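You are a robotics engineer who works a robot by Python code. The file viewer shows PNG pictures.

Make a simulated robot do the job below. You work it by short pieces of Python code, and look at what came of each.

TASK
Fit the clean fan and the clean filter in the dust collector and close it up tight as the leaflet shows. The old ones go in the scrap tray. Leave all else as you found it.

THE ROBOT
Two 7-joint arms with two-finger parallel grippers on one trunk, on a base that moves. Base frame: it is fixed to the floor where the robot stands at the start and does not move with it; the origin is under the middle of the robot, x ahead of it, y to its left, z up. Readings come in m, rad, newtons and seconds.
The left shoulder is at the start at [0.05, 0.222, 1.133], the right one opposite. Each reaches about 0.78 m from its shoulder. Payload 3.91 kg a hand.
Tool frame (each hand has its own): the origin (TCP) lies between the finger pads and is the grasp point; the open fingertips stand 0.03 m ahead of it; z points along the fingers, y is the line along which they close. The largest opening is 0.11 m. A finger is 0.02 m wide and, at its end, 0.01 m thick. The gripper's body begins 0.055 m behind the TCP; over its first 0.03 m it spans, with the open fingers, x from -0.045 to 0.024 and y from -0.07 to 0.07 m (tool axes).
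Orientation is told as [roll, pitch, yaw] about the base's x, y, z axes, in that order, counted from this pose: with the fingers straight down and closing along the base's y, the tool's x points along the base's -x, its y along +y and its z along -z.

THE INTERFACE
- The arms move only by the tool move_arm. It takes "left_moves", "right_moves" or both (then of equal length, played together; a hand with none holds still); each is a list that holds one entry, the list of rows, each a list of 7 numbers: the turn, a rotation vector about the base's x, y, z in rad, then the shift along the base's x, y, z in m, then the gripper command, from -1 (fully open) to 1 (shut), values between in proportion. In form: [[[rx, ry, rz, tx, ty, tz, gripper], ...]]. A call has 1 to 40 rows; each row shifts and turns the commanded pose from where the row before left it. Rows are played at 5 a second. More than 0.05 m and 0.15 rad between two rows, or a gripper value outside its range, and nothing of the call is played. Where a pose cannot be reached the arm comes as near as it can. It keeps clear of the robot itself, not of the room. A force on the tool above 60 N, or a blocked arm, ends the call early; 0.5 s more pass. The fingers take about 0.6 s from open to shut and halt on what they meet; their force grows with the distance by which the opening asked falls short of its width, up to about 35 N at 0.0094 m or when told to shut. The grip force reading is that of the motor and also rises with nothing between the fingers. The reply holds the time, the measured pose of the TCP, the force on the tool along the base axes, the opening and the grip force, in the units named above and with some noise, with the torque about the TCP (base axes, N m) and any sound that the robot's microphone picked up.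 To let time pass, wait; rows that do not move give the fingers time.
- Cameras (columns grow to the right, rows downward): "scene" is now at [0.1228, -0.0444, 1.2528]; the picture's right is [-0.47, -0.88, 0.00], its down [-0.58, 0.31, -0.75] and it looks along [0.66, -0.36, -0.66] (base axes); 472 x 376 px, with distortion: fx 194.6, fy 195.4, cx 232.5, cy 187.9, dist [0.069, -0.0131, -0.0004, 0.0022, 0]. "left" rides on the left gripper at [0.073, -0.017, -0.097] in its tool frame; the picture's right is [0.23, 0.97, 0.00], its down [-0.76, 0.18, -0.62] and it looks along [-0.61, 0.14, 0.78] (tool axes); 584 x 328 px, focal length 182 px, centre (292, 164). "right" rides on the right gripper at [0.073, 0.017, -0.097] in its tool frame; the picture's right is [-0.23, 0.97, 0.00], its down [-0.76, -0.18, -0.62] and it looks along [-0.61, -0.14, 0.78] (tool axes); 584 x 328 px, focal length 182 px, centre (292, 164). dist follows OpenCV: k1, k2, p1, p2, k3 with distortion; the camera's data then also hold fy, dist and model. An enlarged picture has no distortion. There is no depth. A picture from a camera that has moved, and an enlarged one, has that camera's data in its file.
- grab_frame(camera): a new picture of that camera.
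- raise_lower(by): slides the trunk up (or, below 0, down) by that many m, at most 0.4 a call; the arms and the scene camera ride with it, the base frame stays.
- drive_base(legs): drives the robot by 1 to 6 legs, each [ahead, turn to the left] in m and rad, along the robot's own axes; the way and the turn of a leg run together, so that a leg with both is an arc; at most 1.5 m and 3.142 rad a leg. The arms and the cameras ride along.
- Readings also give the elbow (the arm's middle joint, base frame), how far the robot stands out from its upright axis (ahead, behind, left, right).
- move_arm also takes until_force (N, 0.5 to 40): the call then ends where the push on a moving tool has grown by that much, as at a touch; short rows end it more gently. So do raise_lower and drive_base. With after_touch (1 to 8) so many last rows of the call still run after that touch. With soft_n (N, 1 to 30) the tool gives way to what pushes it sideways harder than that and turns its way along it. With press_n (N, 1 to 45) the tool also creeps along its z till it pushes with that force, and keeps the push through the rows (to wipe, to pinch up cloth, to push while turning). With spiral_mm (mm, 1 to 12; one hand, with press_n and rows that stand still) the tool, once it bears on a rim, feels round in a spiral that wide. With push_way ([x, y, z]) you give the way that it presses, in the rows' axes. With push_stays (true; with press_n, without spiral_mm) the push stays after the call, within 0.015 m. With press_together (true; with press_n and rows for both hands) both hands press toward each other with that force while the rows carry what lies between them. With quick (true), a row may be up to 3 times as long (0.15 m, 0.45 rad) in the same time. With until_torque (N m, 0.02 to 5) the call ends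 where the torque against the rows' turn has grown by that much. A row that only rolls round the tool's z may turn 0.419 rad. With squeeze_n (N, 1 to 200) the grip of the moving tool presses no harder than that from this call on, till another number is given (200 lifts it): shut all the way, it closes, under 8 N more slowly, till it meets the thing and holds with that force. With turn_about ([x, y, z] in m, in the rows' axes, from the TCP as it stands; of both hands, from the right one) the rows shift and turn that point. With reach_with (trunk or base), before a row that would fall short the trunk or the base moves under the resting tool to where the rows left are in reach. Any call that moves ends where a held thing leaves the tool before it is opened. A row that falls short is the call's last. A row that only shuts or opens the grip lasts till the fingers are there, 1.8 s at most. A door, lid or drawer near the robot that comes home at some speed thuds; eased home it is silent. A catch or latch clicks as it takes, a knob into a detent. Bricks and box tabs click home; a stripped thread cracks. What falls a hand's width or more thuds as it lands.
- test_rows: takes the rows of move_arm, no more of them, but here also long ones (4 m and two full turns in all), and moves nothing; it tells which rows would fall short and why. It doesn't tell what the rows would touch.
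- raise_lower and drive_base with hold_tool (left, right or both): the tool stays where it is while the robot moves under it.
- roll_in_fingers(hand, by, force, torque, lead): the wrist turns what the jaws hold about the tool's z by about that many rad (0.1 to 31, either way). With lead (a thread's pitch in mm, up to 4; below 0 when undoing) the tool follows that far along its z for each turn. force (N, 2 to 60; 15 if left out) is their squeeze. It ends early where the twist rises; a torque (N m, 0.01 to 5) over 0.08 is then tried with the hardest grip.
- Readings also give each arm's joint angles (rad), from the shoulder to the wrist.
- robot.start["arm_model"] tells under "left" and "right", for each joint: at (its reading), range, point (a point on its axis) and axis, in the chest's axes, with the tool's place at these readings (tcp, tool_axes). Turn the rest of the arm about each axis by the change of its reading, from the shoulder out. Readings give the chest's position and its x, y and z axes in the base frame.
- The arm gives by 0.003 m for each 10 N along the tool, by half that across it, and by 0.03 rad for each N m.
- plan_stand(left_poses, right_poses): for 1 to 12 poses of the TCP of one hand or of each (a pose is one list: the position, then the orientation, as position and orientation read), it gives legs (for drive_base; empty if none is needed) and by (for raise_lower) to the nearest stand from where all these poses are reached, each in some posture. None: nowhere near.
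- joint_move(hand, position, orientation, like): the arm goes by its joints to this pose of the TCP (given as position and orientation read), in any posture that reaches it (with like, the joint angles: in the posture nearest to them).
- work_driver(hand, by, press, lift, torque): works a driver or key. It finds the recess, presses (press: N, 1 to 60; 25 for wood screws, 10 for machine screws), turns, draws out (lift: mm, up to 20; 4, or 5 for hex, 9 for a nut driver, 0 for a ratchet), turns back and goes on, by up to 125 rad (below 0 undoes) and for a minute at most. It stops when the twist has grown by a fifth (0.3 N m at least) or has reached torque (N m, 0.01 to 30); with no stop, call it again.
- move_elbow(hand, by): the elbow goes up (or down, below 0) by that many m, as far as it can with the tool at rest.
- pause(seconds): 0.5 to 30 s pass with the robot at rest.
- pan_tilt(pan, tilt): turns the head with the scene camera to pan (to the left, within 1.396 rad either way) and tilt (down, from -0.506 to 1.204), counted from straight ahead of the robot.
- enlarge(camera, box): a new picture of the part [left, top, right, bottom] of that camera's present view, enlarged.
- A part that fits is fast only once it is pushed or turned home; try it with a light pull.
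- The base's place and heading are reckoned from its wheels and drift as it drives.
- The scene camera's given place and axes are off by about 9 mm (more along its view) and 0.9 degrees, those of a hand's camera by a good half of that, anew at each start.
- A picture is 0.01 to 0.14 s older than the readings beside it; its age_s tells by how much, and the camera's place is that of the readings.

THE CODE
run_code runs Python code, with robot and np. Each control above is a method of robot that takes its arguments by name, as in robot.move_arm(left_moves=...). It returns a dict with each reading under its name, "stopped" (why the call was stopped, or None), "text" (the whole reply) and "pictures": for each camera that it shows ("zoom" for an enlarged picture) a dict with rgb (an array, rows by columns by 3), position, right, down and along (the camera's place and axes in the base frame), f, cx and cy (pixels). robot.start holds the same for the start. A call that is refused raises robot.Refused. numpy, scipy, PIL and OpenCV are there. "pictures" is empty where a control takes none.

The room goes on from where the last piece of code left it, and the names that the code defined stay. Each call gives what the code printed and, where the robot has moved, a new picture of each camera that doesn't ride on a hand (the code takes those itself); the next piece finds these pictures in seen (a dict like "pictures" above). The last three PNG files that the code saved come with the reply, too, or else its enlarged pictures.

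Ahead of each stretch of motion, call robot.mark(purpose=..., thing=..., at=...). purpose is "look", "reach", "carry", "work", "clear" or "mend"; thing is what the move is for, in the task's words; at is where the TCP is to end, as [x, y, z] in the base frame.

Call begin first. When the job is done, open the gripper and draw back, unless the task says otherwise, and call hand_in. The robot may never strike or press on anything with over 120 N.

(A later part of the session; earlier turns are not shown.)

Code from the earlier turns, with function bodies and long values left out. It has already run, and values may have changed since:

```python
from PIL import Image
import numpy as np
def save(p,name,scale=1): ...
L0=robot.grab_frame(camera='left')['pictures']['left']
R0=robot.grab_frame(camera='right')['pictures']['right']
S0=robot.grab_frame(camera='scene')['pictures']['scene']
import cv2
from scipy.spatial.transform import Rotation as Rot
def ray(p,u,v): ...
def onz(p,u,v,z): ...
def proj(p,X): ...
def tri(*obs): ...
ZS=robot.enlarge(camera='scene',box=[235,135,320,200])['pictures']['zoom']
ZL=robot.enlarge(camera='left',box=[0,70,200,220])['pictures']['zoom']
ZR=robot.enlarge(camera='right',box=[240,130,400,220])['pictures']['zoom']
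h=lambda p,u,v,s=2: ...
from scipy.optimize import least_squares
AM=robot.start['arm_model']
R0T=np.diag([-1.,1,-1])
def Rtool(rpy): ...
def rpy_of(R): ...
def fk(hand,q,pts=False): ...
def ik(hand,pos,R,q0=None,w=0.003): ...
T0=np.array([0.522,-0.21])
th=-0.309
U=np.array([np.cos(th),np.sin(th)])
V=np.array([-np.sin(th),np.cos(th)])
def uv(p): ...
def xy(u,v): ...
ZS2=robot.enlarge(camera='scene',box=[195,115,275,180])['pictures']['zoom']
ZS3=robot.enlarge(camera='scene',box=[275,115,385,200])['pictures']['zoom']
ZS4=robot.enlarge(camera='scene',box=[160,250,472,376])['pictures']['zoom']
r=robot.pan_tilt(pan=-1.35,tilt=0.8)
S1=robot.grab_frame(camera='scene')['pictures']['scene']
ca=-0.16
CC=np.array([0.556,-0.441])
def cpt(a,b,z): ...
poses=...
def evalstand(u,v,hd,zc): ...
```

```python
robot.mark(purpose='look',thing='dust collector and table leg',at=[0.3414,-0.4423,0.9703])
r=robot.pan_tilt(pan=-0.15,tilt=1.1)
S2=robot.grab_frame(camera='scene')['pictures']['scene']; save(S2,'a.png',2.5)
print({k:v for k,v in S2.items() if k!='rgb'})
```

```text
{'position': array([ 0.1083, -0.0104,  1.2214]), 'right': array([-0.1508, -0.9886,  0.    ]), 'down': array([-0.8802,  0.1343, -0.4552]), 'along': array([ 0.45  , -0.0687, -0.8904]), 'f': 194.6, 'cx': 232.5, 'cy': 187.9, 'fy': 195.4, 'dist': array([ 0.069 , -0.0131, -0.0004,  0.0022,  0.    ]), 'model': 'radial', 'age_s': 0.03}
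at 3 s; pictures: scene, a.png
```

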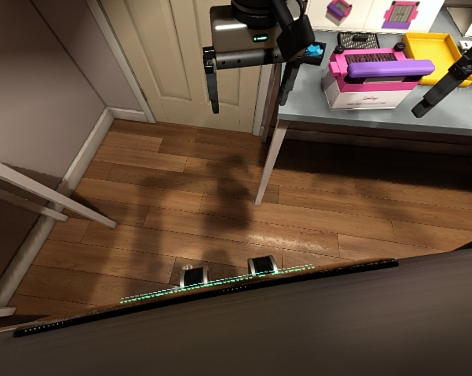

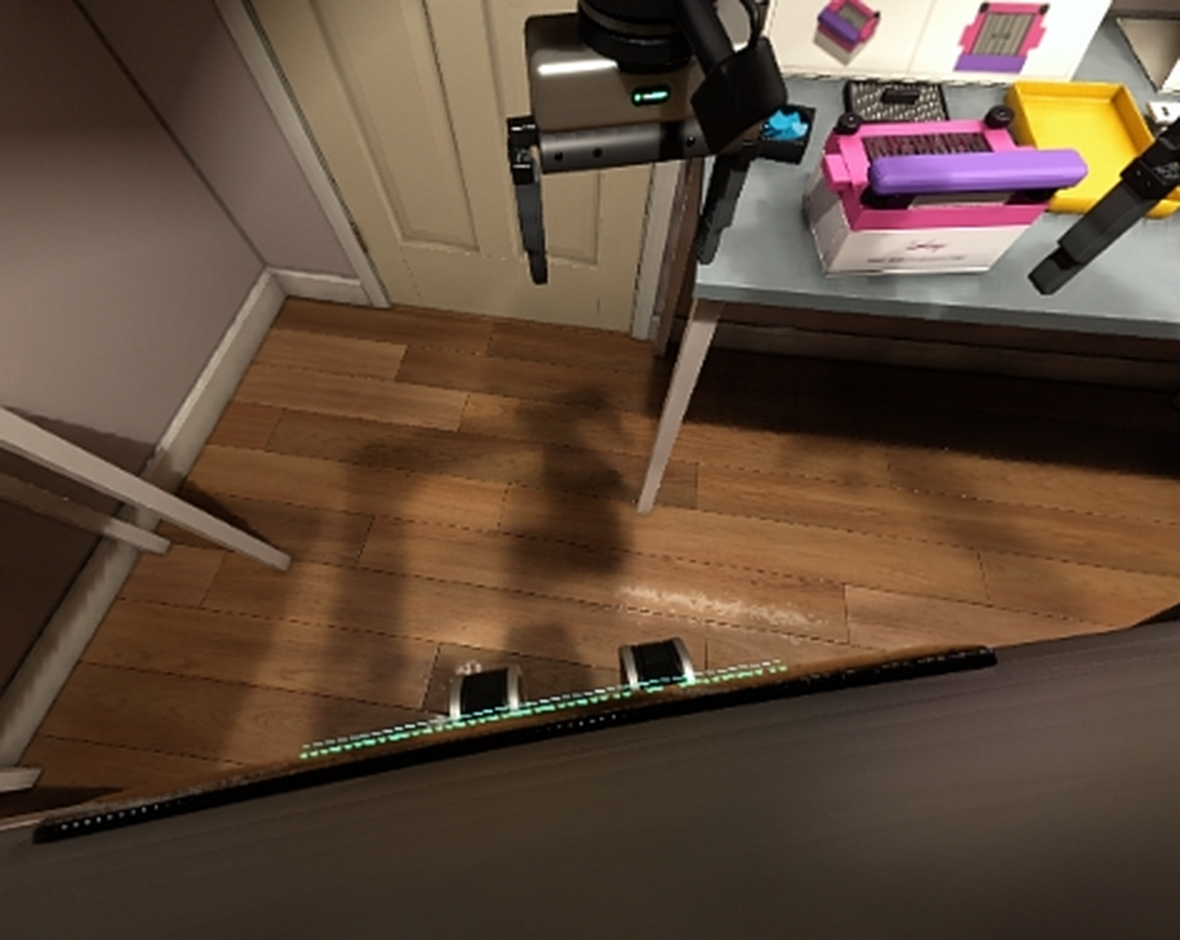

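```python
for z in (0.05,0.1):
    print(z,[onz(S2,u/2.5,v/2.5,z).round(3) for u,v in [(452,675),(518,666),(622,648),(686,639)]])
print('leg',onz(S2,645/2.5,513/2.5,0),onz(S0,570/2.5,728/2.5,0),onz(L0,254,64,0),onz(R0,338,73,0))
print(tri(h(S0,655,903,2.5),h(S2,686,641,2.5)))
for n,(u,v) in dict(tblFL=(697,283),tblF=(1170,322),colFL=(826,275),colFR=(988,270),fanFR=(802,162),trayFL=(1053,211)).items(): print(n,onz(S2,u/2.5,v/2.5,.81))
```

```text
0.05 [array([0.244, 0.257, 0.05 ]), array([0.239, 0.112, 0.05 ]), array([ 0.241, -0.124,  0.05 ]), array([ 0.239, -0.271,  0.05 ])]
0.1 [array([0.238, 0.246, 0.1  ]), array([0.233, 0.107, 0.1  ]), array([ 0.235, -0.119,  0.1  ]), array([ 0.233, -0.26 ,  0.1  ])]
leg [ 0.571  -0.2546  0.    ] [ 0.5702 -0.253   0.    ] [ 0.5491 -0.2496  0.    ] [ 0.5469 -0.2376  0.    ]
(array([ 0.1848, -0.1711,  0.4991]), [0.001435648205357957, 0.0014356482053579694])
tblFL [ 0.5354 -0.2111  0.81  ]
tblF [ 0.3932 -0.6673  0.81  ]
colFL [ 0.5219 -0.3586  0.81  ]
colFR [ 0.4963 -0.5334  0.81  ]
fanFR [ 0.724  -0.4002  0.81  ]
trayFL [ 0.5736 -0.6517  0.81  ]
at 3 s; pictures: none, as the robot has not moved
```

```python
robot.mark(purpose='reach',thing='dust collector',at=[0.626,-0.475,1.06])
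r=robot.raise_lower(by=0.07); print(r['stopped'])
d=np.array([0.228,-0.408])-np.array(r['robot x, y, heading'][:2]); a=np.arctan2(d[1],d[0])
r=robot.drive_base(legs=[[0,float(a-r['robot x, y, heading'][2])],[float(np.linalg.norm(d)),0],[0,float(0.03-a)]]); print(r['text'])
S3=robot.grab_frame(camera='scene')['pictures']['scene']; save(S3,'a.png',2.5)
L3=robot.grab_frame(camera='left')['pictures']['left']; R3=robot.grab_frame(camera='right')['pictures']['right']; save(L3,'b.png',2); save(R3,'c.png',2)
```

```text
None
time: 13.0
left_position: [0.6116, -0.4773, 1.0592]
left_orientation: [0.001, 0.0, 0.025]
left_contact_force: [-0.4, -0.1, -0.9]
left_ft_torque: [0.01, 0.01, -0.01]
left_width: 0.1099
left_gripper_force: 0.1
left_joint angles: [1.676, 0.009, -1.527, 1.471, -1.47, 1.625, -1.674]
left_elbow: [0.5544, -0.1944, 1.2301]
right_position: [0.5679, -0.8425, 1.0382]
right_orientation: [0.0, 0.0, 0.024]
right_contact_force: [0.5, -0.7, 0.3]
right_ft_torque: [0.02, 0.0, 0.02]
right_width: 0.1101
right_gripper_force: 0.0
right_joint angles: [0.061, 1.819, -0.148, 1.929, 1.775, -1.407, 0.316]
right_elbow: [0.295, -0.9183, 1.2733]
trunk travel left (down, up): [-0.443, 0.039]
robot x, y, heading: [0.2143, -0.4087, 0.026]
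stands out: [0.44, 0.293, 0.293, 0.576]
chest position: [0.2143, -0.4093, 1.2015]
chest axes: [[0.9997, 0.0254, 0.0002], [-0.0254, 0.9997, 0.0002], [-0.0002, -0.0002, 1.0]]
head pan, tilt: [-0.152, 1.098]
at 13 s; pictures: scene, a.png, b.png, c.png
```

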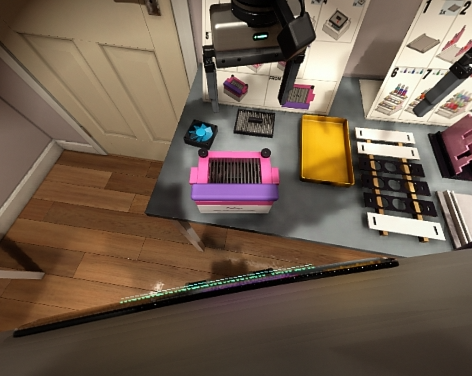

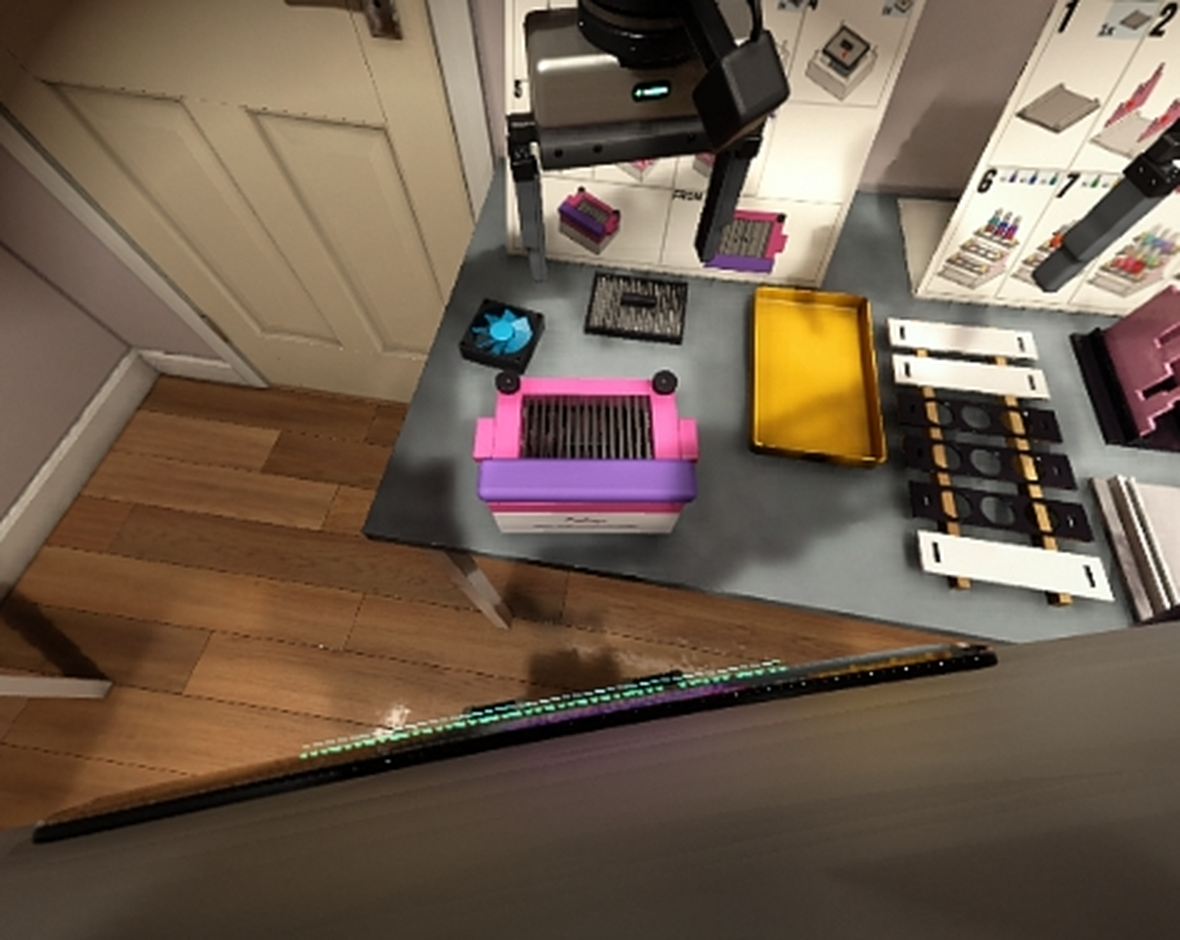

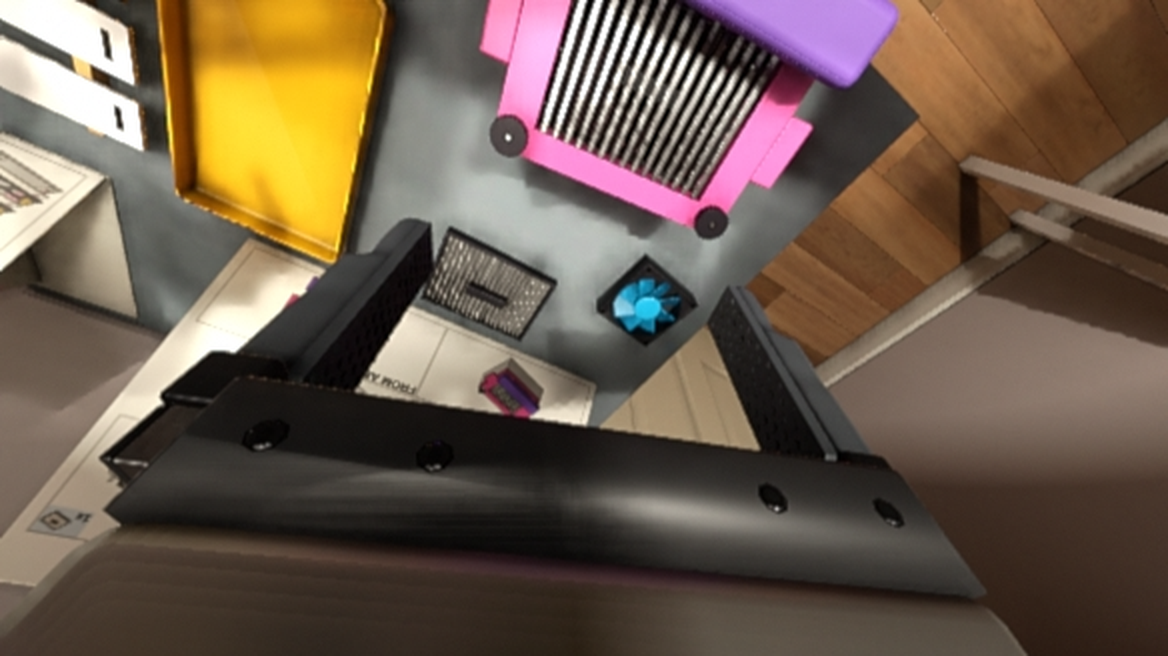

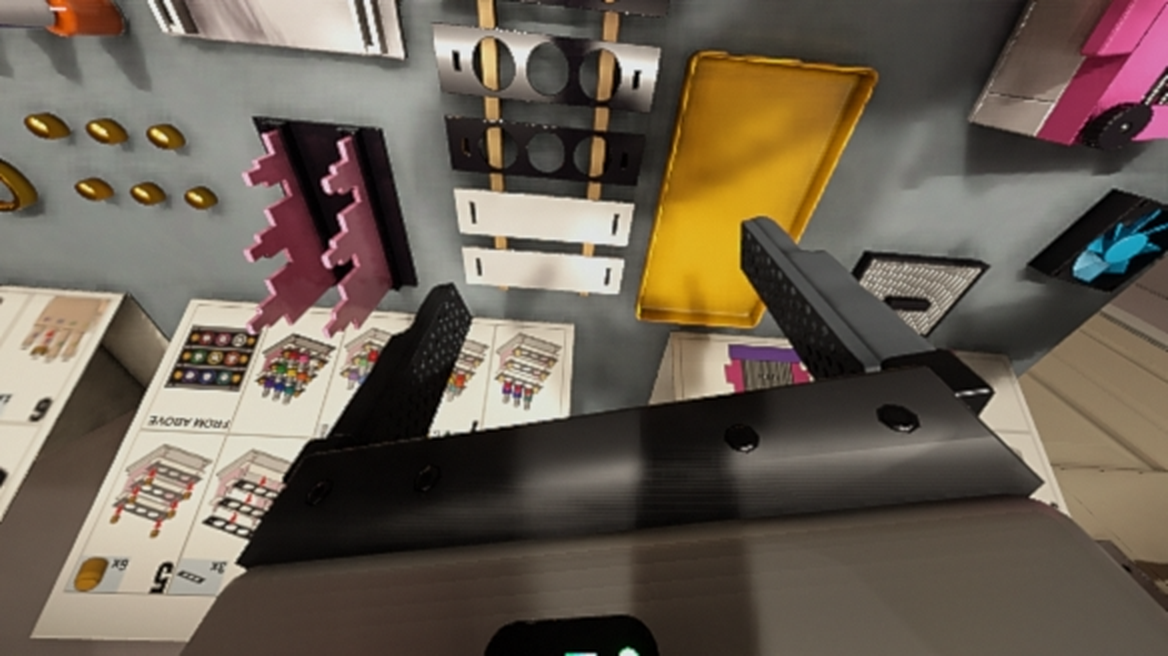

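```python
import time
def hires(cam,box,k=6):
    W,H=(472,376) if cam=='scene' else (584,328)
    tw,th_=W/k,H/k
    l,t,r_,b=box
    nx=int(np.ceil((r_-l)/(tw*0.9))); ny=int(np.ceil((b-t)/(th_*0.9)))
    xs=np.linspace(l,max(l,r_-tw),nx) if nx>1 else [(l+r_-tw)/2]; ys=np.linspace(t,max(t,b-th_),ny) if ny>1 else [(t+b-th_)/2]
    tiles=[]
    for y in ys:
        for x in xs:
            x0=float(np.clip(x,0,W-tw)); y0=float(np.clip(y,0,H-th_))
            tiles.append(robot.enlarge(camera=cam,box=[x0,y0,x0+tw,y0+th_])['pictures']['zoom'])
    f=float(np.median([p['f'] for p in tiles]))
    ext=np.array([[-p['cx']*f/p['f'],-p['cy']*f/p['f'],(W-p['cx'])*f/p['f'],(H-p['cy'])*f/p['f']] for p in tiles])
    cx,cy=-np.floor(ext[:,0].min()),-np.floor(ext[:,1].min()); w,hh=int(ext[:,2].max()+cx),int(ext[:,3].max()+cy)
    acc=np.zeros((hh,w,3)); wt=np.zeros((hh,w))
    m=np.minimum.outer(np.minimum(np.arange(H)+1,H-np.arange(H)),np.minimum(np.arange(W)+1,W-np.arange(W))).astype(np.float32)**2
    for p in tiles:
        s=f/p['f']; M=np.array([[s,0,cx-s*p['cx']+0.5*(s-1)],[0,s,cy-s*p['cy']+0.5*(s-1)]])
        a=cv2.warpAffine(p['rgb'].astype(np.float32),M,(w,hh),flags=cv2.INTER_CUBIC,borderMode=cv2.BORDER_REPLICATE); mm=cv2.warpAffine(m,M,(w,hh))
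        acc+=a*mm[...,None]; wt+=mm
    out={k_:tiles[0][k_] for k_ in ('position','right','down','along')}
    out.update(rgb=np.clip(acc/np.maximum(wt,1e-6)[...,None],0,255).astype(np.uint8),f=f,cx=cx,cy=cy,cam=cam)
    return out
t0=time.time()
HS3=hires('scene',[175,100,290,222]); save(HS3,'a.png',1.5); print(HS3['rgb'].shape,time.time()-t0)
HL3=hires('left',[200,0,465,180],4); save(HL3,'b.png'); print(HL3['rgb'].shape)
HR3=hires('right',[310,0,584,180],4); save(HR3,'c.png'); print(HR3['rgb'].shape,time.time()-t0)
```

```text
(728, 690, 3) 5.4319562911987305
(720, 1060, 3)
(720, 1096, 3) 19.59992265701294
at 13 s; pictures: a.png, b.png, c.png
```

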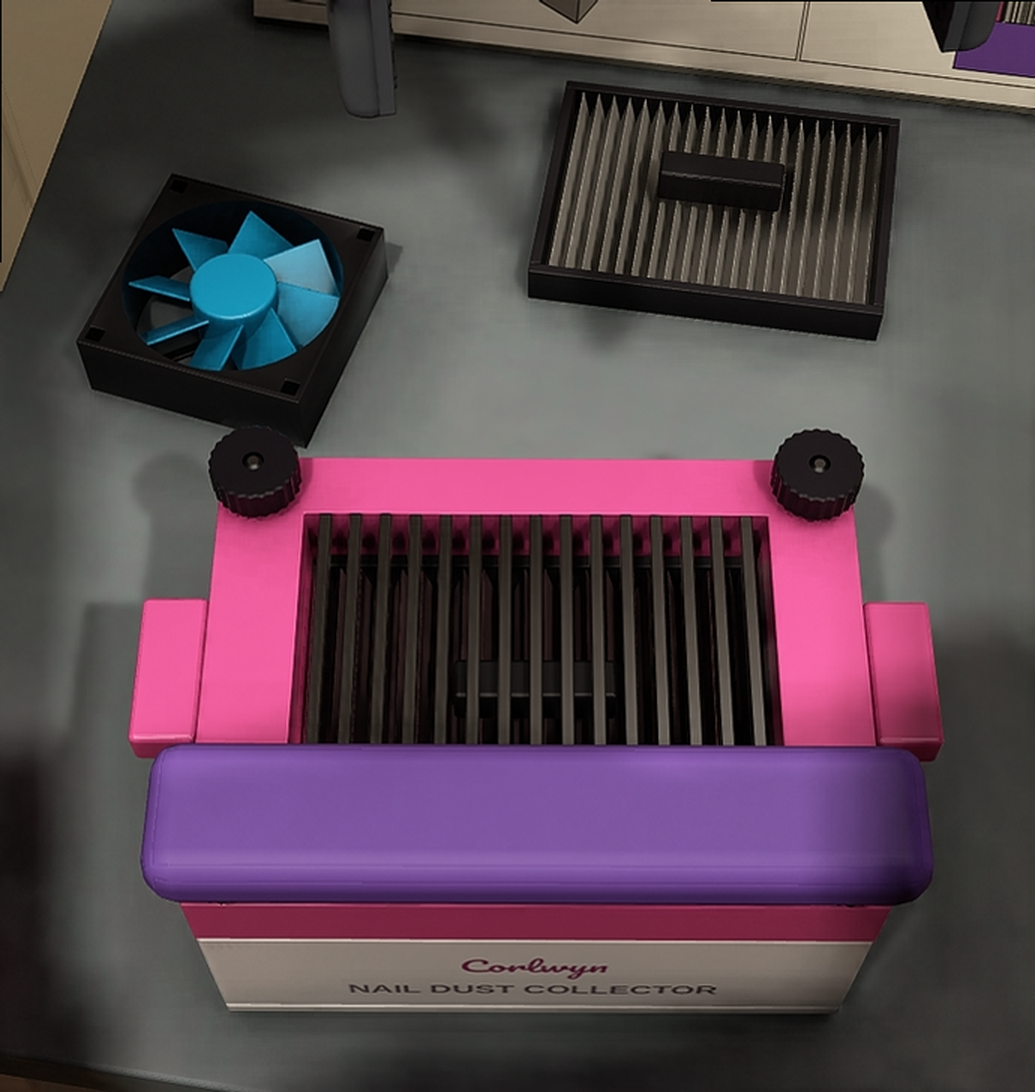

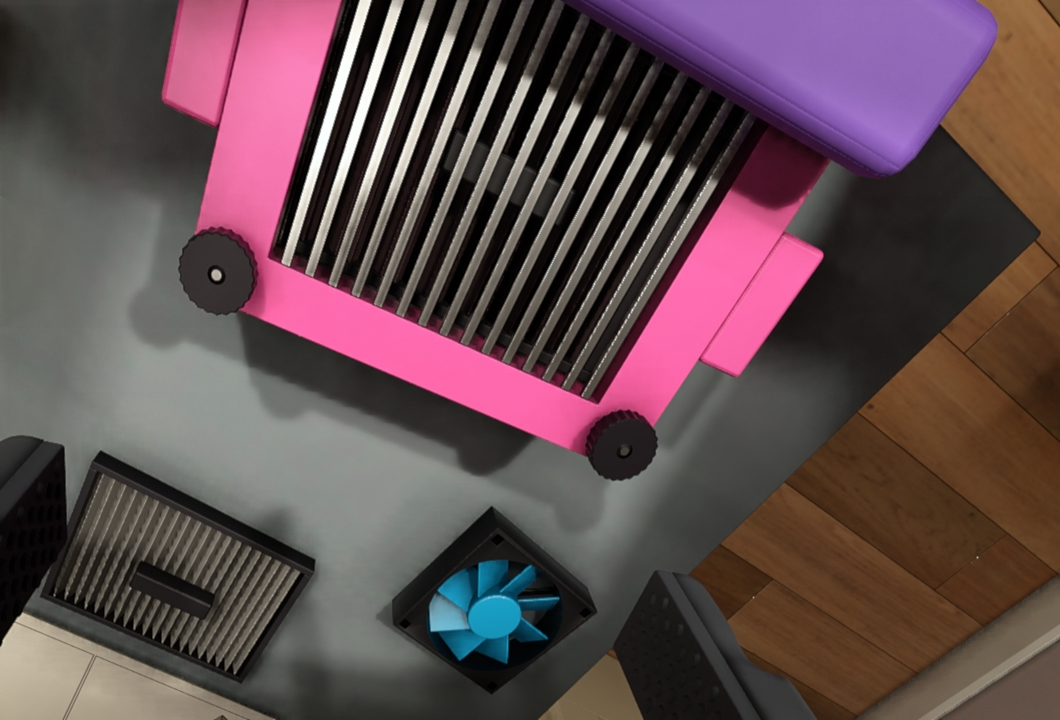

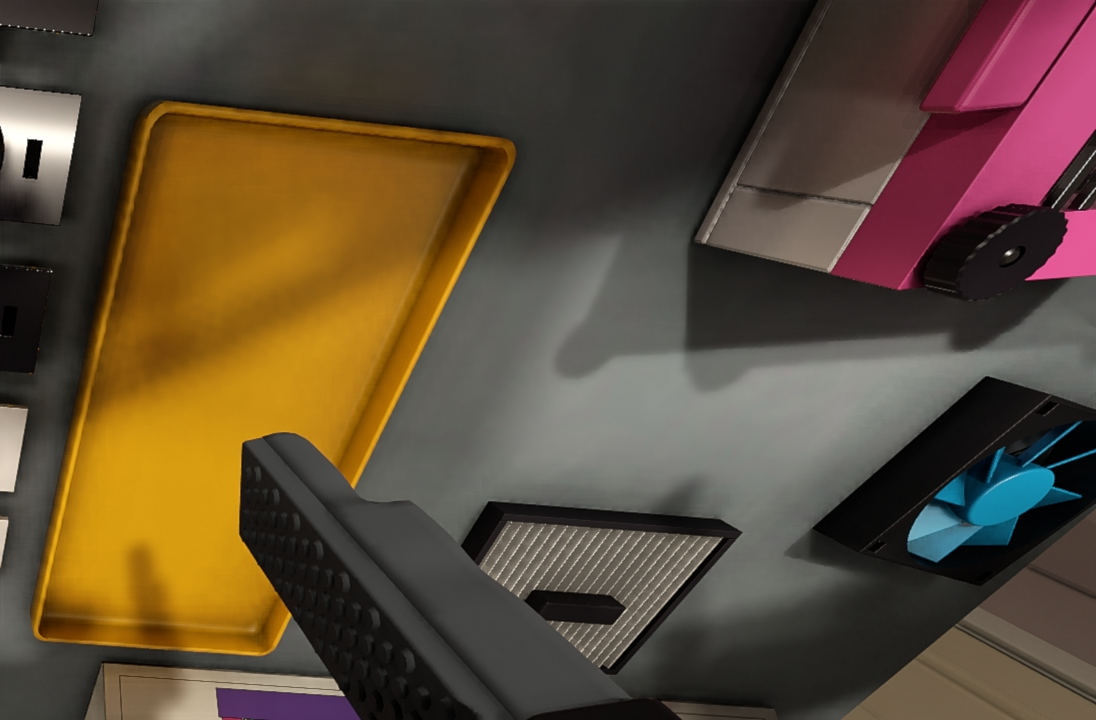

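```python
def gam(im,g=0.6): return (255*(im/255.)**g).astype(np.uint8)
from PIL import ImageDraw
def crop(p,box,s=3,g=0.6,step=20,pts=None):
    l,t,r_,b=box; im=Image.fromarray(gam(p['rgb'],g)).crop(box).resize((int((r_-l)*s),int((b-t)*s)),Image.BICUBIC); d=ImageDraw.Draw(im)
    if step:
        for x in range(-(-l//step)*step,r_,step): d.line([((x-l)*s,0),((x-l)*s,6)],fill=(255,255,0)); d.text(((x-l)*s+2,6),str(x),fill=(255,255,0))
        for y in range(-(-t//step)*step,b,step): d.line([(0,(y-t)*s),(6,(y-t)*s)],fill=(255,255,0)); d.text((8,(y-t)*s-5),str(y),fill=(255,255,0))
    if pts is not None:
        for u,v in pts:
            x,y=(u-l)*s,(v-t)*s; d.line([(x-4,y),(x+4,y)],fill=(0,255,0)); d.line([(x,y-4),(x,y+4)],fill=(0,255,0))
    return im
def sheet(ims,name,cols=2):
    w=max(i.width for i in ims); hh=max(i.height for i in ims); rows=-(-len(ims)//cols)
    S=Image.new('RGB',(w*cols,hh*rows))
    for k,i in enumerate(ims): S.paste(i,((k%cols)*w,(k//cols)*hh))
    S.save(name)
def zoom(cam,u,v,k=6):
    W,H=(472,376) if cam=='scene' else (584,328); tw,th_=W/k,H/k
    x0=float(np.clip(u-tw/2,0,W-tw)); y0=float(np.clip(v-th_/2,0,H-th_))
    p=robot.enlarge(camera=cam,box=[x0,y0,x0+tw,y0+th_])['pictures']['zoom']; p['cam']=cam; return p
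ST3=r
def pose(r,hand): return np.array(r[hand+'_position']),Rtool(r[hand+'_orientation'])
tips=np.array([[x,y,0.03] for x in(-.01,.01) for y in(-.055,.055)])
FZ={}
ims=[]
for cam,cs in (('left',[(212,130),(367,160)]),('right',[(224,160),(378,130)])):
    P,R=pose(ST3,cam)
    for i,(u,v) in enumerate(cs):
        z=zoom(cam,u,v); FZ[cam,i]=z; ims.append(crop(z,(0,0,584,328),1,0.5,50,proj(z,P+tips@R.T)))
sheet(ims,'a.png')
ims=[]
for i,(hand,u,v) in enumerate([('left',213,95),('left',287,90),('right',425,100)]):
    z=zoom('scene',u,v); FZ['scene',i]=z; P,R=pose(ST3,hand); ims.append(crop(z,(0,0,472,376),1.2,0.5,50,proj(z,P+tips@R.T)))
sheet(ims,'b.png')
```

```text
at 13 s; pictures: a.png, b.png
```

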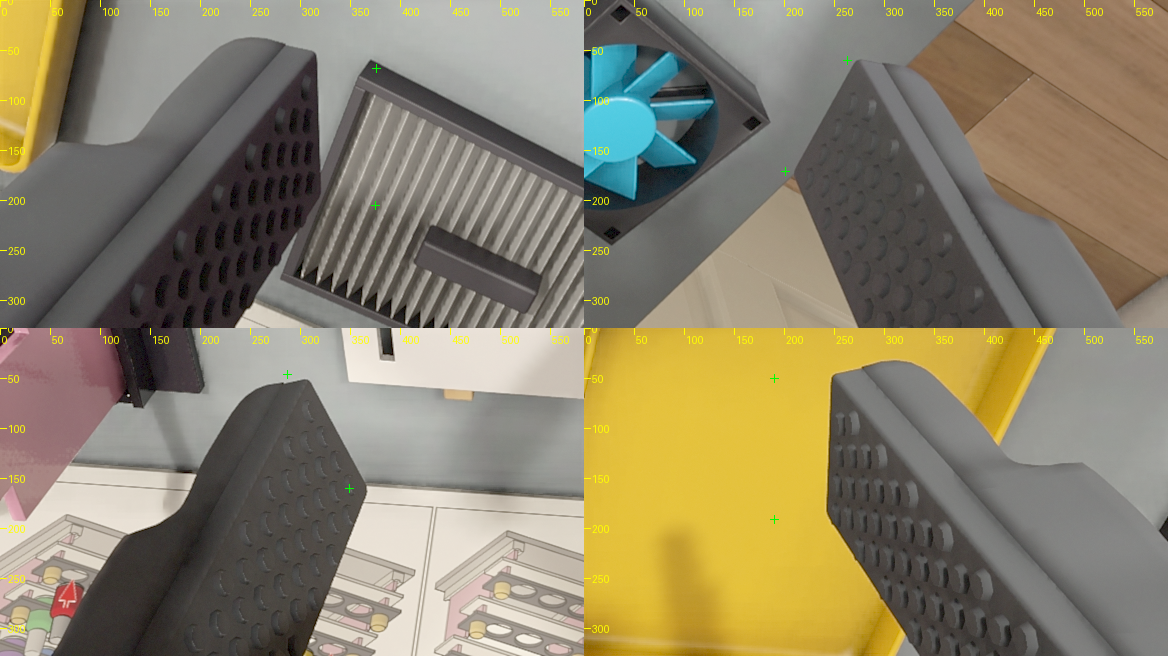

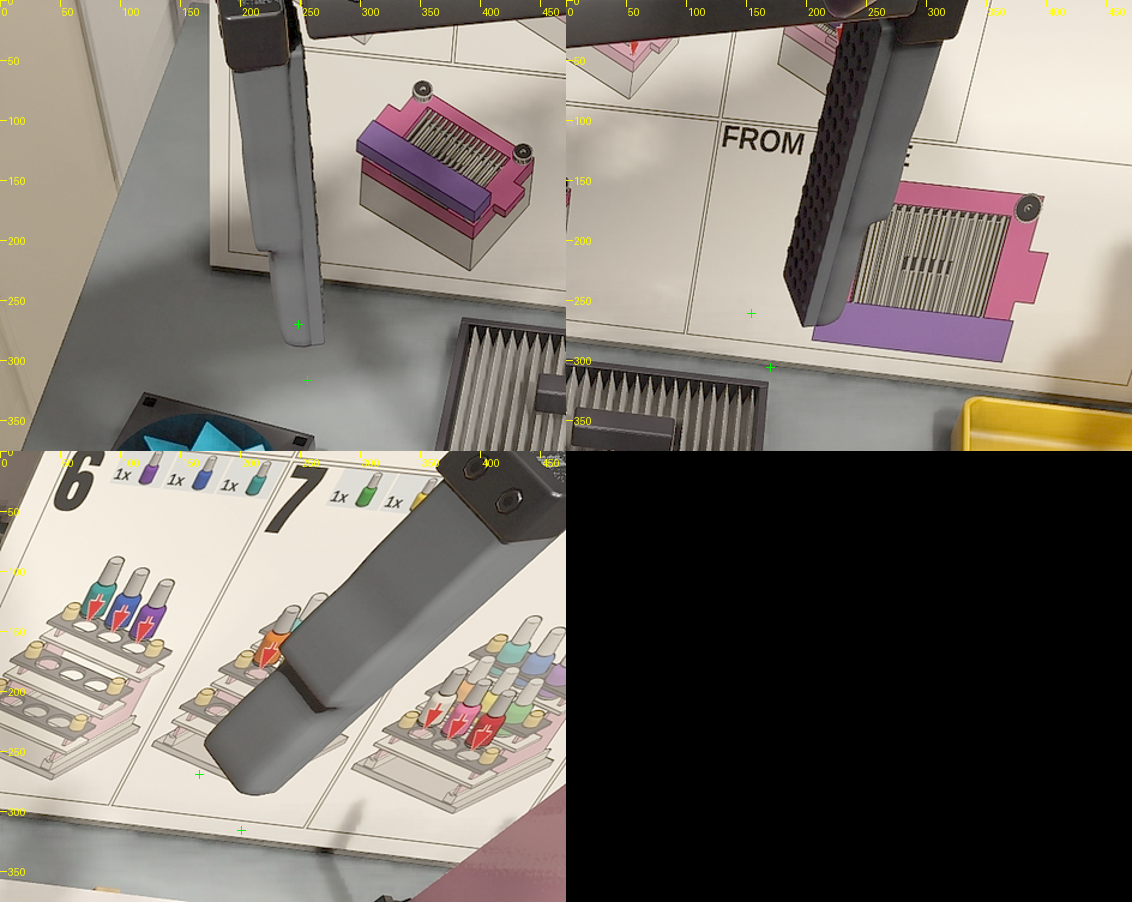

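```python
PAR={}  # name:(init,sigma)
def par(n,v,s): PAR[n]=(v,s)
for c,(st,sr) in dict(scene=(.007,.012),left=(.004,.007),right=(.004,.007)).items():
    for i in range(3): par(f'{c}_t{i}',0,st); par(f'{c}_r{i}',0,sr)
for n,s in (('dx',.02),('dy',.02),('dth',.03)): par(n,0,s)
par('fa',.01,.001); par('fy',0,.0007); par('fz',.03,.0005)
for n,v in dict(cx=.556,cy=-.441,ca=-.16,zt=.81,A=.065,B=.085,hs=.056,hl=.078,na=.054,nb=.074,hn=.092,wa=.04,wb=.06,ea=.02,eb=.1,he=.075,fx=.75,fyy=-.37,fth=-.5,fs=.035,fh=.025,fp=.031,hubh=.022,tx=.78,ty=-.545,tth=-.25,ta=.045,tb=.06,thh=.014).items(): par(n,v,.1)
def cor(p,P=None):
    P=P or SOL; c=p['cam']; Rc=np.array([p['right'],p['down'],p['along']]).T
    Rc=Rot.from_matrix(Rc).as_matrix()
    pos=np.array(p['position'])+Rc@np.array([P[f'{c}_t{i}'] for i in range(3)])
    Rc=Rc@Rot.from_rotvec([P[f'{c}_r{i}'] for i in range(3)]).as_matrix()
    if p.get('epoch')==0:
        Rz=Rot.from_euler('z',P['dth']).as_matrix(); pos=Rz@pos+[P['dx'],P['dy'],0]; Rc=Rz@Rc
    q=dict(p); q.update(position=pos,right=Rc[:,0],down=Rc[:,1],along=Rc[:,2]); return q
def fr(x,y,t,a,b,z): return np.array([x+a*np.cos(t)-b*np.sin(t),y+a*np.sin(t)+b*np.cos(t),z])
def CP(a,sa,b,sb,hh): return lambda P: fr(P['cx'],P['cy'],P['ca'],sa*P[a],sb*P[b],P['zt']+(P[hh] if hh else 0))
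def FP(k,sa,sb,hh): return lambda P: fr(P['fx'],P['fyy'],P['fth'],sa*P[k],sb*P[k],P['zt']+(P[hh] if hh else 0))
def TP(sa,sb,hh): return lambda P: fr(P['tx'],P['ty'],P['tth'],sa*P['ta'],sb*P['tb'],P['zt']+(P[hh] if hh else 0))
def TIP(st,hand,sx,sy):
    p,R=pose(st,hand); w=st[hand+'_width']/2
    return lambda P: p+R@np.array([sx*P['fa'],sy*(w+P['fy']),P['fz']])
OBS=[]
def ob(p,f,u,v,s=1,sig=1.0,name=''): OBS.append((p,f,u/s,v/s,sig,name))
for (cam,i),(sy,a,b) in {('left',0):(-1,(316,53),(321,187)),('left',1):(1,(273,60),(210,175)),('right',0):(-1,(307,52),(367,162)),('right',1):(1,(248,48),(243,182))}.items():
    ob(FZ[cam,i],TIP(ST3,cam,1,sy),*a,sig=2,name=f'tip{cam}{i}a'); ob(FZ[cam,i],TIP(ST3,cam,-1,sy),*b,sig=2,name=f'tip{cam}{i}b')
ob(FZ['scene',0],TIP(ST3,'left',1,1),270.8,286,sig=2,name='st0'); ob(FZ['scene',1],TIP(ST3,'left',1,-1),198.3,271,sig=2,name='st1'); ob(FZ['scene',1],TIP(ST3,'left',-1,-1),181,231,sig=2,name='st2')
M=dict(nBL=CP('na',1,'nb',1,'hn'),nBR=CP('na',1,'nb',-1,'hn'),wBL=CP('wa',1,'wb',1,'hl'),wBR=CP('wa',1,'wb',-1,'hl'),eBL=CP('ea',1,'eb',1,'he'),eFL=CP('ea',-1,'eb',1,'he'),eBR=CP('ea',1,'eb',-1,'he'),
 hub=FP('fs',0,0,'hubh'))
for k,(sa,sb) in dict(FL=(-1,1),FR=(-1,-1),BL=(1,1),BR=(1,-1)).items():
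    M['b'+k]=CP('A',sa,'B',sb,None); M['s'+k]=CP('A',sa,'B',sb,'hs'); M['l'+k]=CP('A',sa,'B',sb,'hl')
    M['ft'+k]=FP('fs',sa,sb,'fh'); M['fb'+k]=FP('fs',sa,sb,None); M['fp'+k]=FP('fp',sa,sb,'fh'); M['tt'+k]=TP(sa,sb,'thh'); M['tb'+k]=TP(sa,sb,None)
def obs(p,s,sig=1.0,**d):
    for k,(u,v) in d.items(): ob(p,M[k],u,v,s,sig,p['cam']+':'+k)
obs(HS3,1.5,nBL=(253,461),nBR=(820,463),wBL=(303,514),wBR=(768,516),ftBL=(173,174),ftBR=(384,229),ftFR=(305,403),ftFL=(77,343),fpBL=(179,186),fpBR=(366,233),fpFR=(290,386),fpFL=(95,333),hub=(234,286),fbFR=(306,447),fbFL=(92,388),ttBL=(567,82),ttBR=(900,119),tbFL=(528,297),tbFR=(877,340),bFL=(229,1011),bFR=(836,1014),sFL=(197,938),sFR=(872,941))
obs(HS3,1.5,2,eBL=(144,599),eBR=(930,603))
obs(HL3,1,nBR=(216,273),nBL=(624,451),wBR=(269,257),wBL=(598,404),fpFR=(497,539),fpFL=(584,614),fpBL=(490,684),fpBR=(405,625),hub=(494,617),tbFR=(100,452),tbFL=(315,560),ttBL=(241,683),ttBR=(40,599),fbFR=(492,506))
obs(HL3,1,2,eFL=(825,253),eBL=(738,378))
obs(HR3,1,nBR=(1012,255),fpFR=(1046,408),fpBR=(875,546),hub=(1011,495),fbFR=(988,376),fbBR=(813,528),tbFR=(490,502),tbFL=(722,519),ttFL=(742,532),ttBL=(612,675),bBR=(694,241),sBR=(831,273))
for p,c in ((ZS,'scene'),(ZS2,'scene'),(ZL,'left'),(ZR,'right')): p['cam']=c; p['epoch']=0
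obs(ZS,2,1.5,bFL=(267,634),sFL=(283,486),lFL=(293,421),bFR=(759,508),sFR=(806,363),lFR=(826,298),nBL=(149,154),nBR=(575,71),wBL=(195,196),wBR=(548,127))
obs(ZS2,2,1.5,ftBL=(299,338),ftBR=(514,335),ftFL=(296,453),ftFR=(527,450),fbFL=(298,515),fbFR=(526,511),ttBL=(585,237),ttBR=(876,209))
obs(ZL,2,1.5,bFL=(499,201),sFL=(362,277),lFL=(295,316))
obs(ZR,2,1.5,bFL=(899,264),sFL=(972,427),bFR=(221,308),sFR=(199,471),lFR=(186,551))
SOL={}
def solve(verbose=True,thr=2.0):
    global SOL,SIG
    names=list(PAR); x0=np.array([SOL.get(n,PAR[n][0]) for n in names]); m=np.array([PAR[n][0] for n in names]); s=np.array([PAR[n][1] for n in names])
    def f(x):
        P=dict(zip(names,x)); cache={}; res=[]
        for p,fn,u,v,sig,_ in OBS:
            if id(p) not in cache: cache[id(p)]=cor(p,P)
            res.append((proj(cache[id(p)],fn(P))[0]-[u,v])/sig)
        return np.r_[np.concatenate(res),(x-m)/s]
    so=least_squares(f,x0,x_scale=0.001,loss='soft_l1',f_scale=2.0); SOL=dict(zip(names,so.x)); SIG=dict(zip(names,np.sqrt(np.diag(np.linalg.inv(so.jac.T@so.jac)))))
    rr=so.fun[:2*len(OBS)].reshape(-1,2); print('rms',np.sqrt((rr**2).mean()))
    for o,e in zip(OBS,rr):
        if np.linalg.norm(e)>thr: print('  ',o[5],e.round(1))
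    if verbose: print(' '.join(f'{n}={SOL[n]:.4f}({SIG[n]*1000:.1f})' for n in names))
solve()
```

```text
rms 0.7878317297731384
   tipleft1b [-0.3 -2.6]
   scene:ftFR [-3.4 -0.4]
   left:fpBL [1.9 1.6]
   right:hub [-0.9  2.8]
   right:bBR [-1.8 -1. ]
   left:lFL [-2.4 -0.3]
scene_t0=-0.0093(1.0) scene_r0=-0.0097(1.8) scene_t1=0.0033(1.0) scene_r1=0.0077(2.3) scene_t2=0.0051(1.1) scene_r2=0.0055(1.6) left_t0=0.0039(0.4) left_r0=-0.0027(2.3) left_t1=-0.0004(0.5) left_r1=-0.0062(2.3) left_t2=0.0079(0.9) left_r2=-0.0021(1.4) right_t0=-0.0042(0.3) right_r0=-0.0111(2.2) right_t1=-0.0019(0.5) right_r1=-0.0026(1.4) right_t2=0.0030(0.9) right_r2=0.0021(1.0) dx=-0.0174(1.3) dy=-0.0046(1.4) dth=0.0114(2.1) fa=0.0094(0.1) fy=0.0012(0.3) fz=0.0299(0.5) cx=0.5564(0.6) cy=-0.4454(0.4) ca=-0.1377(1.9) zt=0.8000(1.2) A=0.0681(0.3) B=0.0878(0.2) hs=0.0579(0.5) hl=0.0808(0.6) na=0.0569(0.3) nb=0.0774(0.2) hn=0.0939(0.5) wa=0.0486(0.4) wb=0.0642(0.3) ea=0.0219(0.5) eb=0.1066(0.7) he=0.0787(1.4) fx=0.7527(1.0) fyy=-0.3696(0.8) fth=-0.4551(3.5) fs=0.0400(0.2) fh=0.0235(0.3) fp=0.0351(0.2) hubh=0.0225(0.4) tx=0.7833(1.0) ty=-0.5446(0.6) tth=-0.2895(2.8) ta=0.0477(0.3) tb=0.0620(0.2) thh=0.0117(0.5)
at 13 s; pictures: none, as the robot has not moved
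```

```python
def C(a,b,z): return fr(SOL['cx'],SOL['cy'],SOL['ca'],a,b,z)
def toC(X):
    d=np.array(X[:2])-[SOL['cx'],SOL['cy']]; t=SOL['ca']; return np.array([d[0]*np.cos(t)+d[1]*np.sin(t),-d[0]*np.sin(t)+d[1]*np.cos(t),X[2]])
def drawbox(im,p,F,a0,a1,b0,b1,z0,z1,s=1,col=(0,255,0),off=(0,0)):
    d=ImageDraw.Draw(im); q=cor(p); c=[(a,b,z) for a in(a0,a1) for b in(b0,b1) for z in(z0,z1)]
    px=(proj(q,np.array([F(*k) for k in c]))-off)*s
    for i in range(8):
        for j in (1,2,4):
            if not i&j: d.line([tuple(px[i]),tuple(px[i|j])],fill=col)
def drawcirc(im,p,X,r_,s=1,col=(0,255,0),off=(0,0)):
    t=np.linspace(0,2*np.pi,40); px=(proj(cor(p),X+r_*np.c_[np.cos(t),np.sin(t),0*t])-off)*s; ImageDraw.Draw(im).line([tuple(k) for k in px],fill=col)
def big(p,s=1,g=.7): return Image.fromarray(gam(p['rgb'],g)).resize((int(p['rgb'].shape[1]*s),int(p['rgb'].shape[0]*s)),Image.BICUBIC)
for p,s,n in ((HS3,1.5,'a.png'),(ZS,2,'b.png'),(ZL,2,'c.png')):
    im=big(p,s)
    drawbox(im,p,C,-.073,-.037,-.092,.092,.897,.913,s)
    drawbox(im,p,C,-.022,.022,.088,.106,.870,.880,s,(0,255,255)); drawbox(im,p,C,-.022,.022,-.088,-.106,.870,.880,s,(0,255,255))
    drawbox(im,p,C,-.066,-.052,-.045,.045,.881,.897,s,(255,255,0))
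    for sa in(1,-1):
        for sb in(1,-1): drawcirc(im,p,C(sa*SOL['na'],sb*SOL['nb'],.894),.012,s,(255,0,0))
    im.save(n)
```

```text
at 13 s; pictures: a.png, b.png, c.png
```

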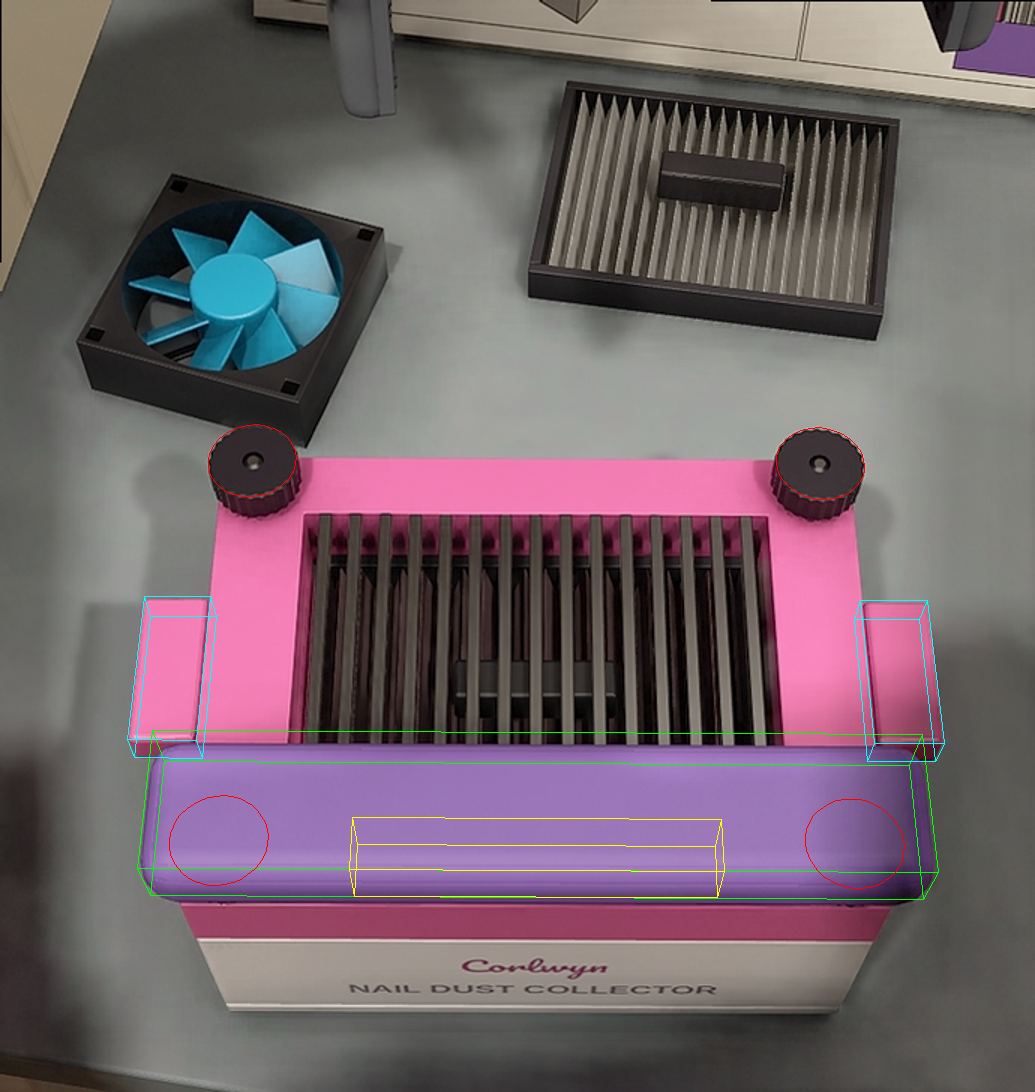

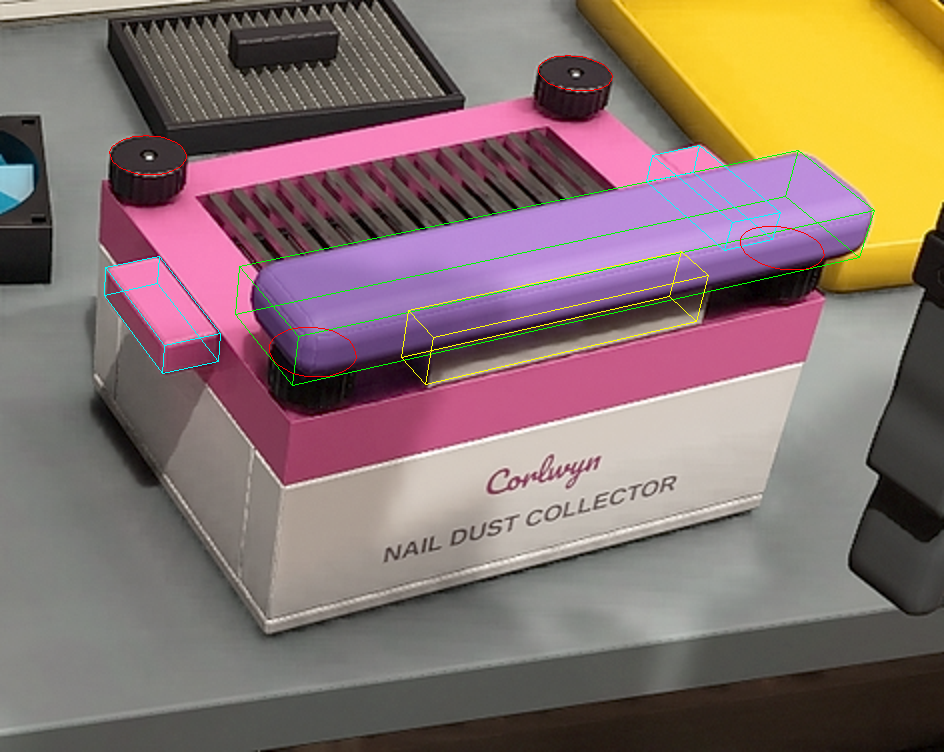

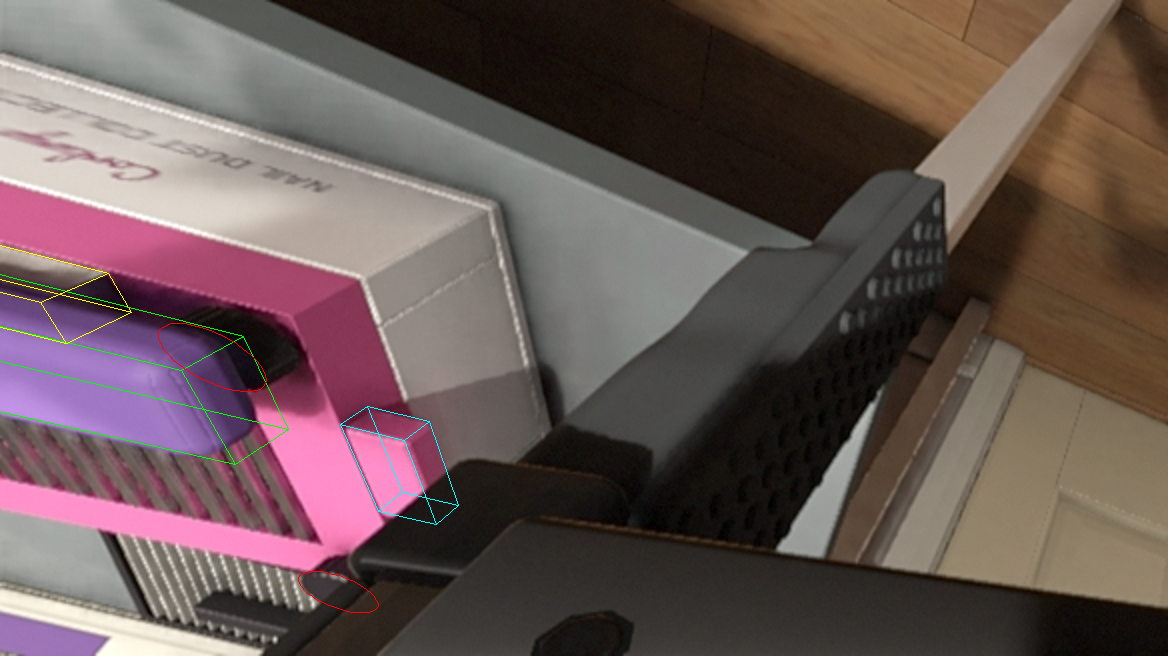

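```python
HW3=hires('scene',[140,85,400,265],3)
def ortho(p,z,a0,a1,b0,b1,res=0.0005,F=None,grid=0.05,g=.7):
    F=F or C
    aa=np.arange(a1,a0,-res); bb=np.arange(b1,b0,-res); Aa,Bb=np.meshgrid(aa,bb,indexing='ij')
    o=F(0,0,z); ea=F(1,0,z)-o; eb=F(0,1,z)-o
    X=o+Aa.reshape(-1,1)*ea+Bb.reshape(-1,1)*eb
    px=proj(cor(p),X).astype(np.float32).reshape(len(aa),len(bb),2)-0.5
    im=Image.fromarray(gam(cv2.remap(p['rgb'],px[...,0],px[...,1],cv2.INTER_CUBIC),g)); d=ImageDraw.Draw(im,'RGBA')
    if grid:
        for a in np.arange(np.ceil(a0/grid)*grid,a1,grid): y=(a1-a)/res; d.line([(0,y),(im.width,y)],fill=(0,255,0,70)); d.text((2,y),'%.3f'%a,fill=(255,255,0))
        for b in np.arange(np.ceil(b0/grid)*grid,b1,grid): x=(b1-b)/res; d.line([(x,0),(x,im.height)],fill=(0,255,0,70)); d.text((x+2,2),'%.3f'%b,fill=(255,255,0))
    return im
ortho(HW3,.80,-.22,.42,-.48,.28,0.0007).save('a.png')
print(toC(np.array(ST3['chest position'])), [toC(np.array(ST3['chest position'])+np.array([.05,s*.222,0])@np.array(ST3['chest axes'])) for s in(1,-1)])
Z=zoom('scene',205,22); big(Z,2).save('b.png')
```

```text
[-0.3438 -0.0112  1.2015] [array([-0.3305,  0.2159,  1.2016]), array([-0.2584, -0.2222,  1.2015])]
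at 13 s; pictures: a.png, b.png
```

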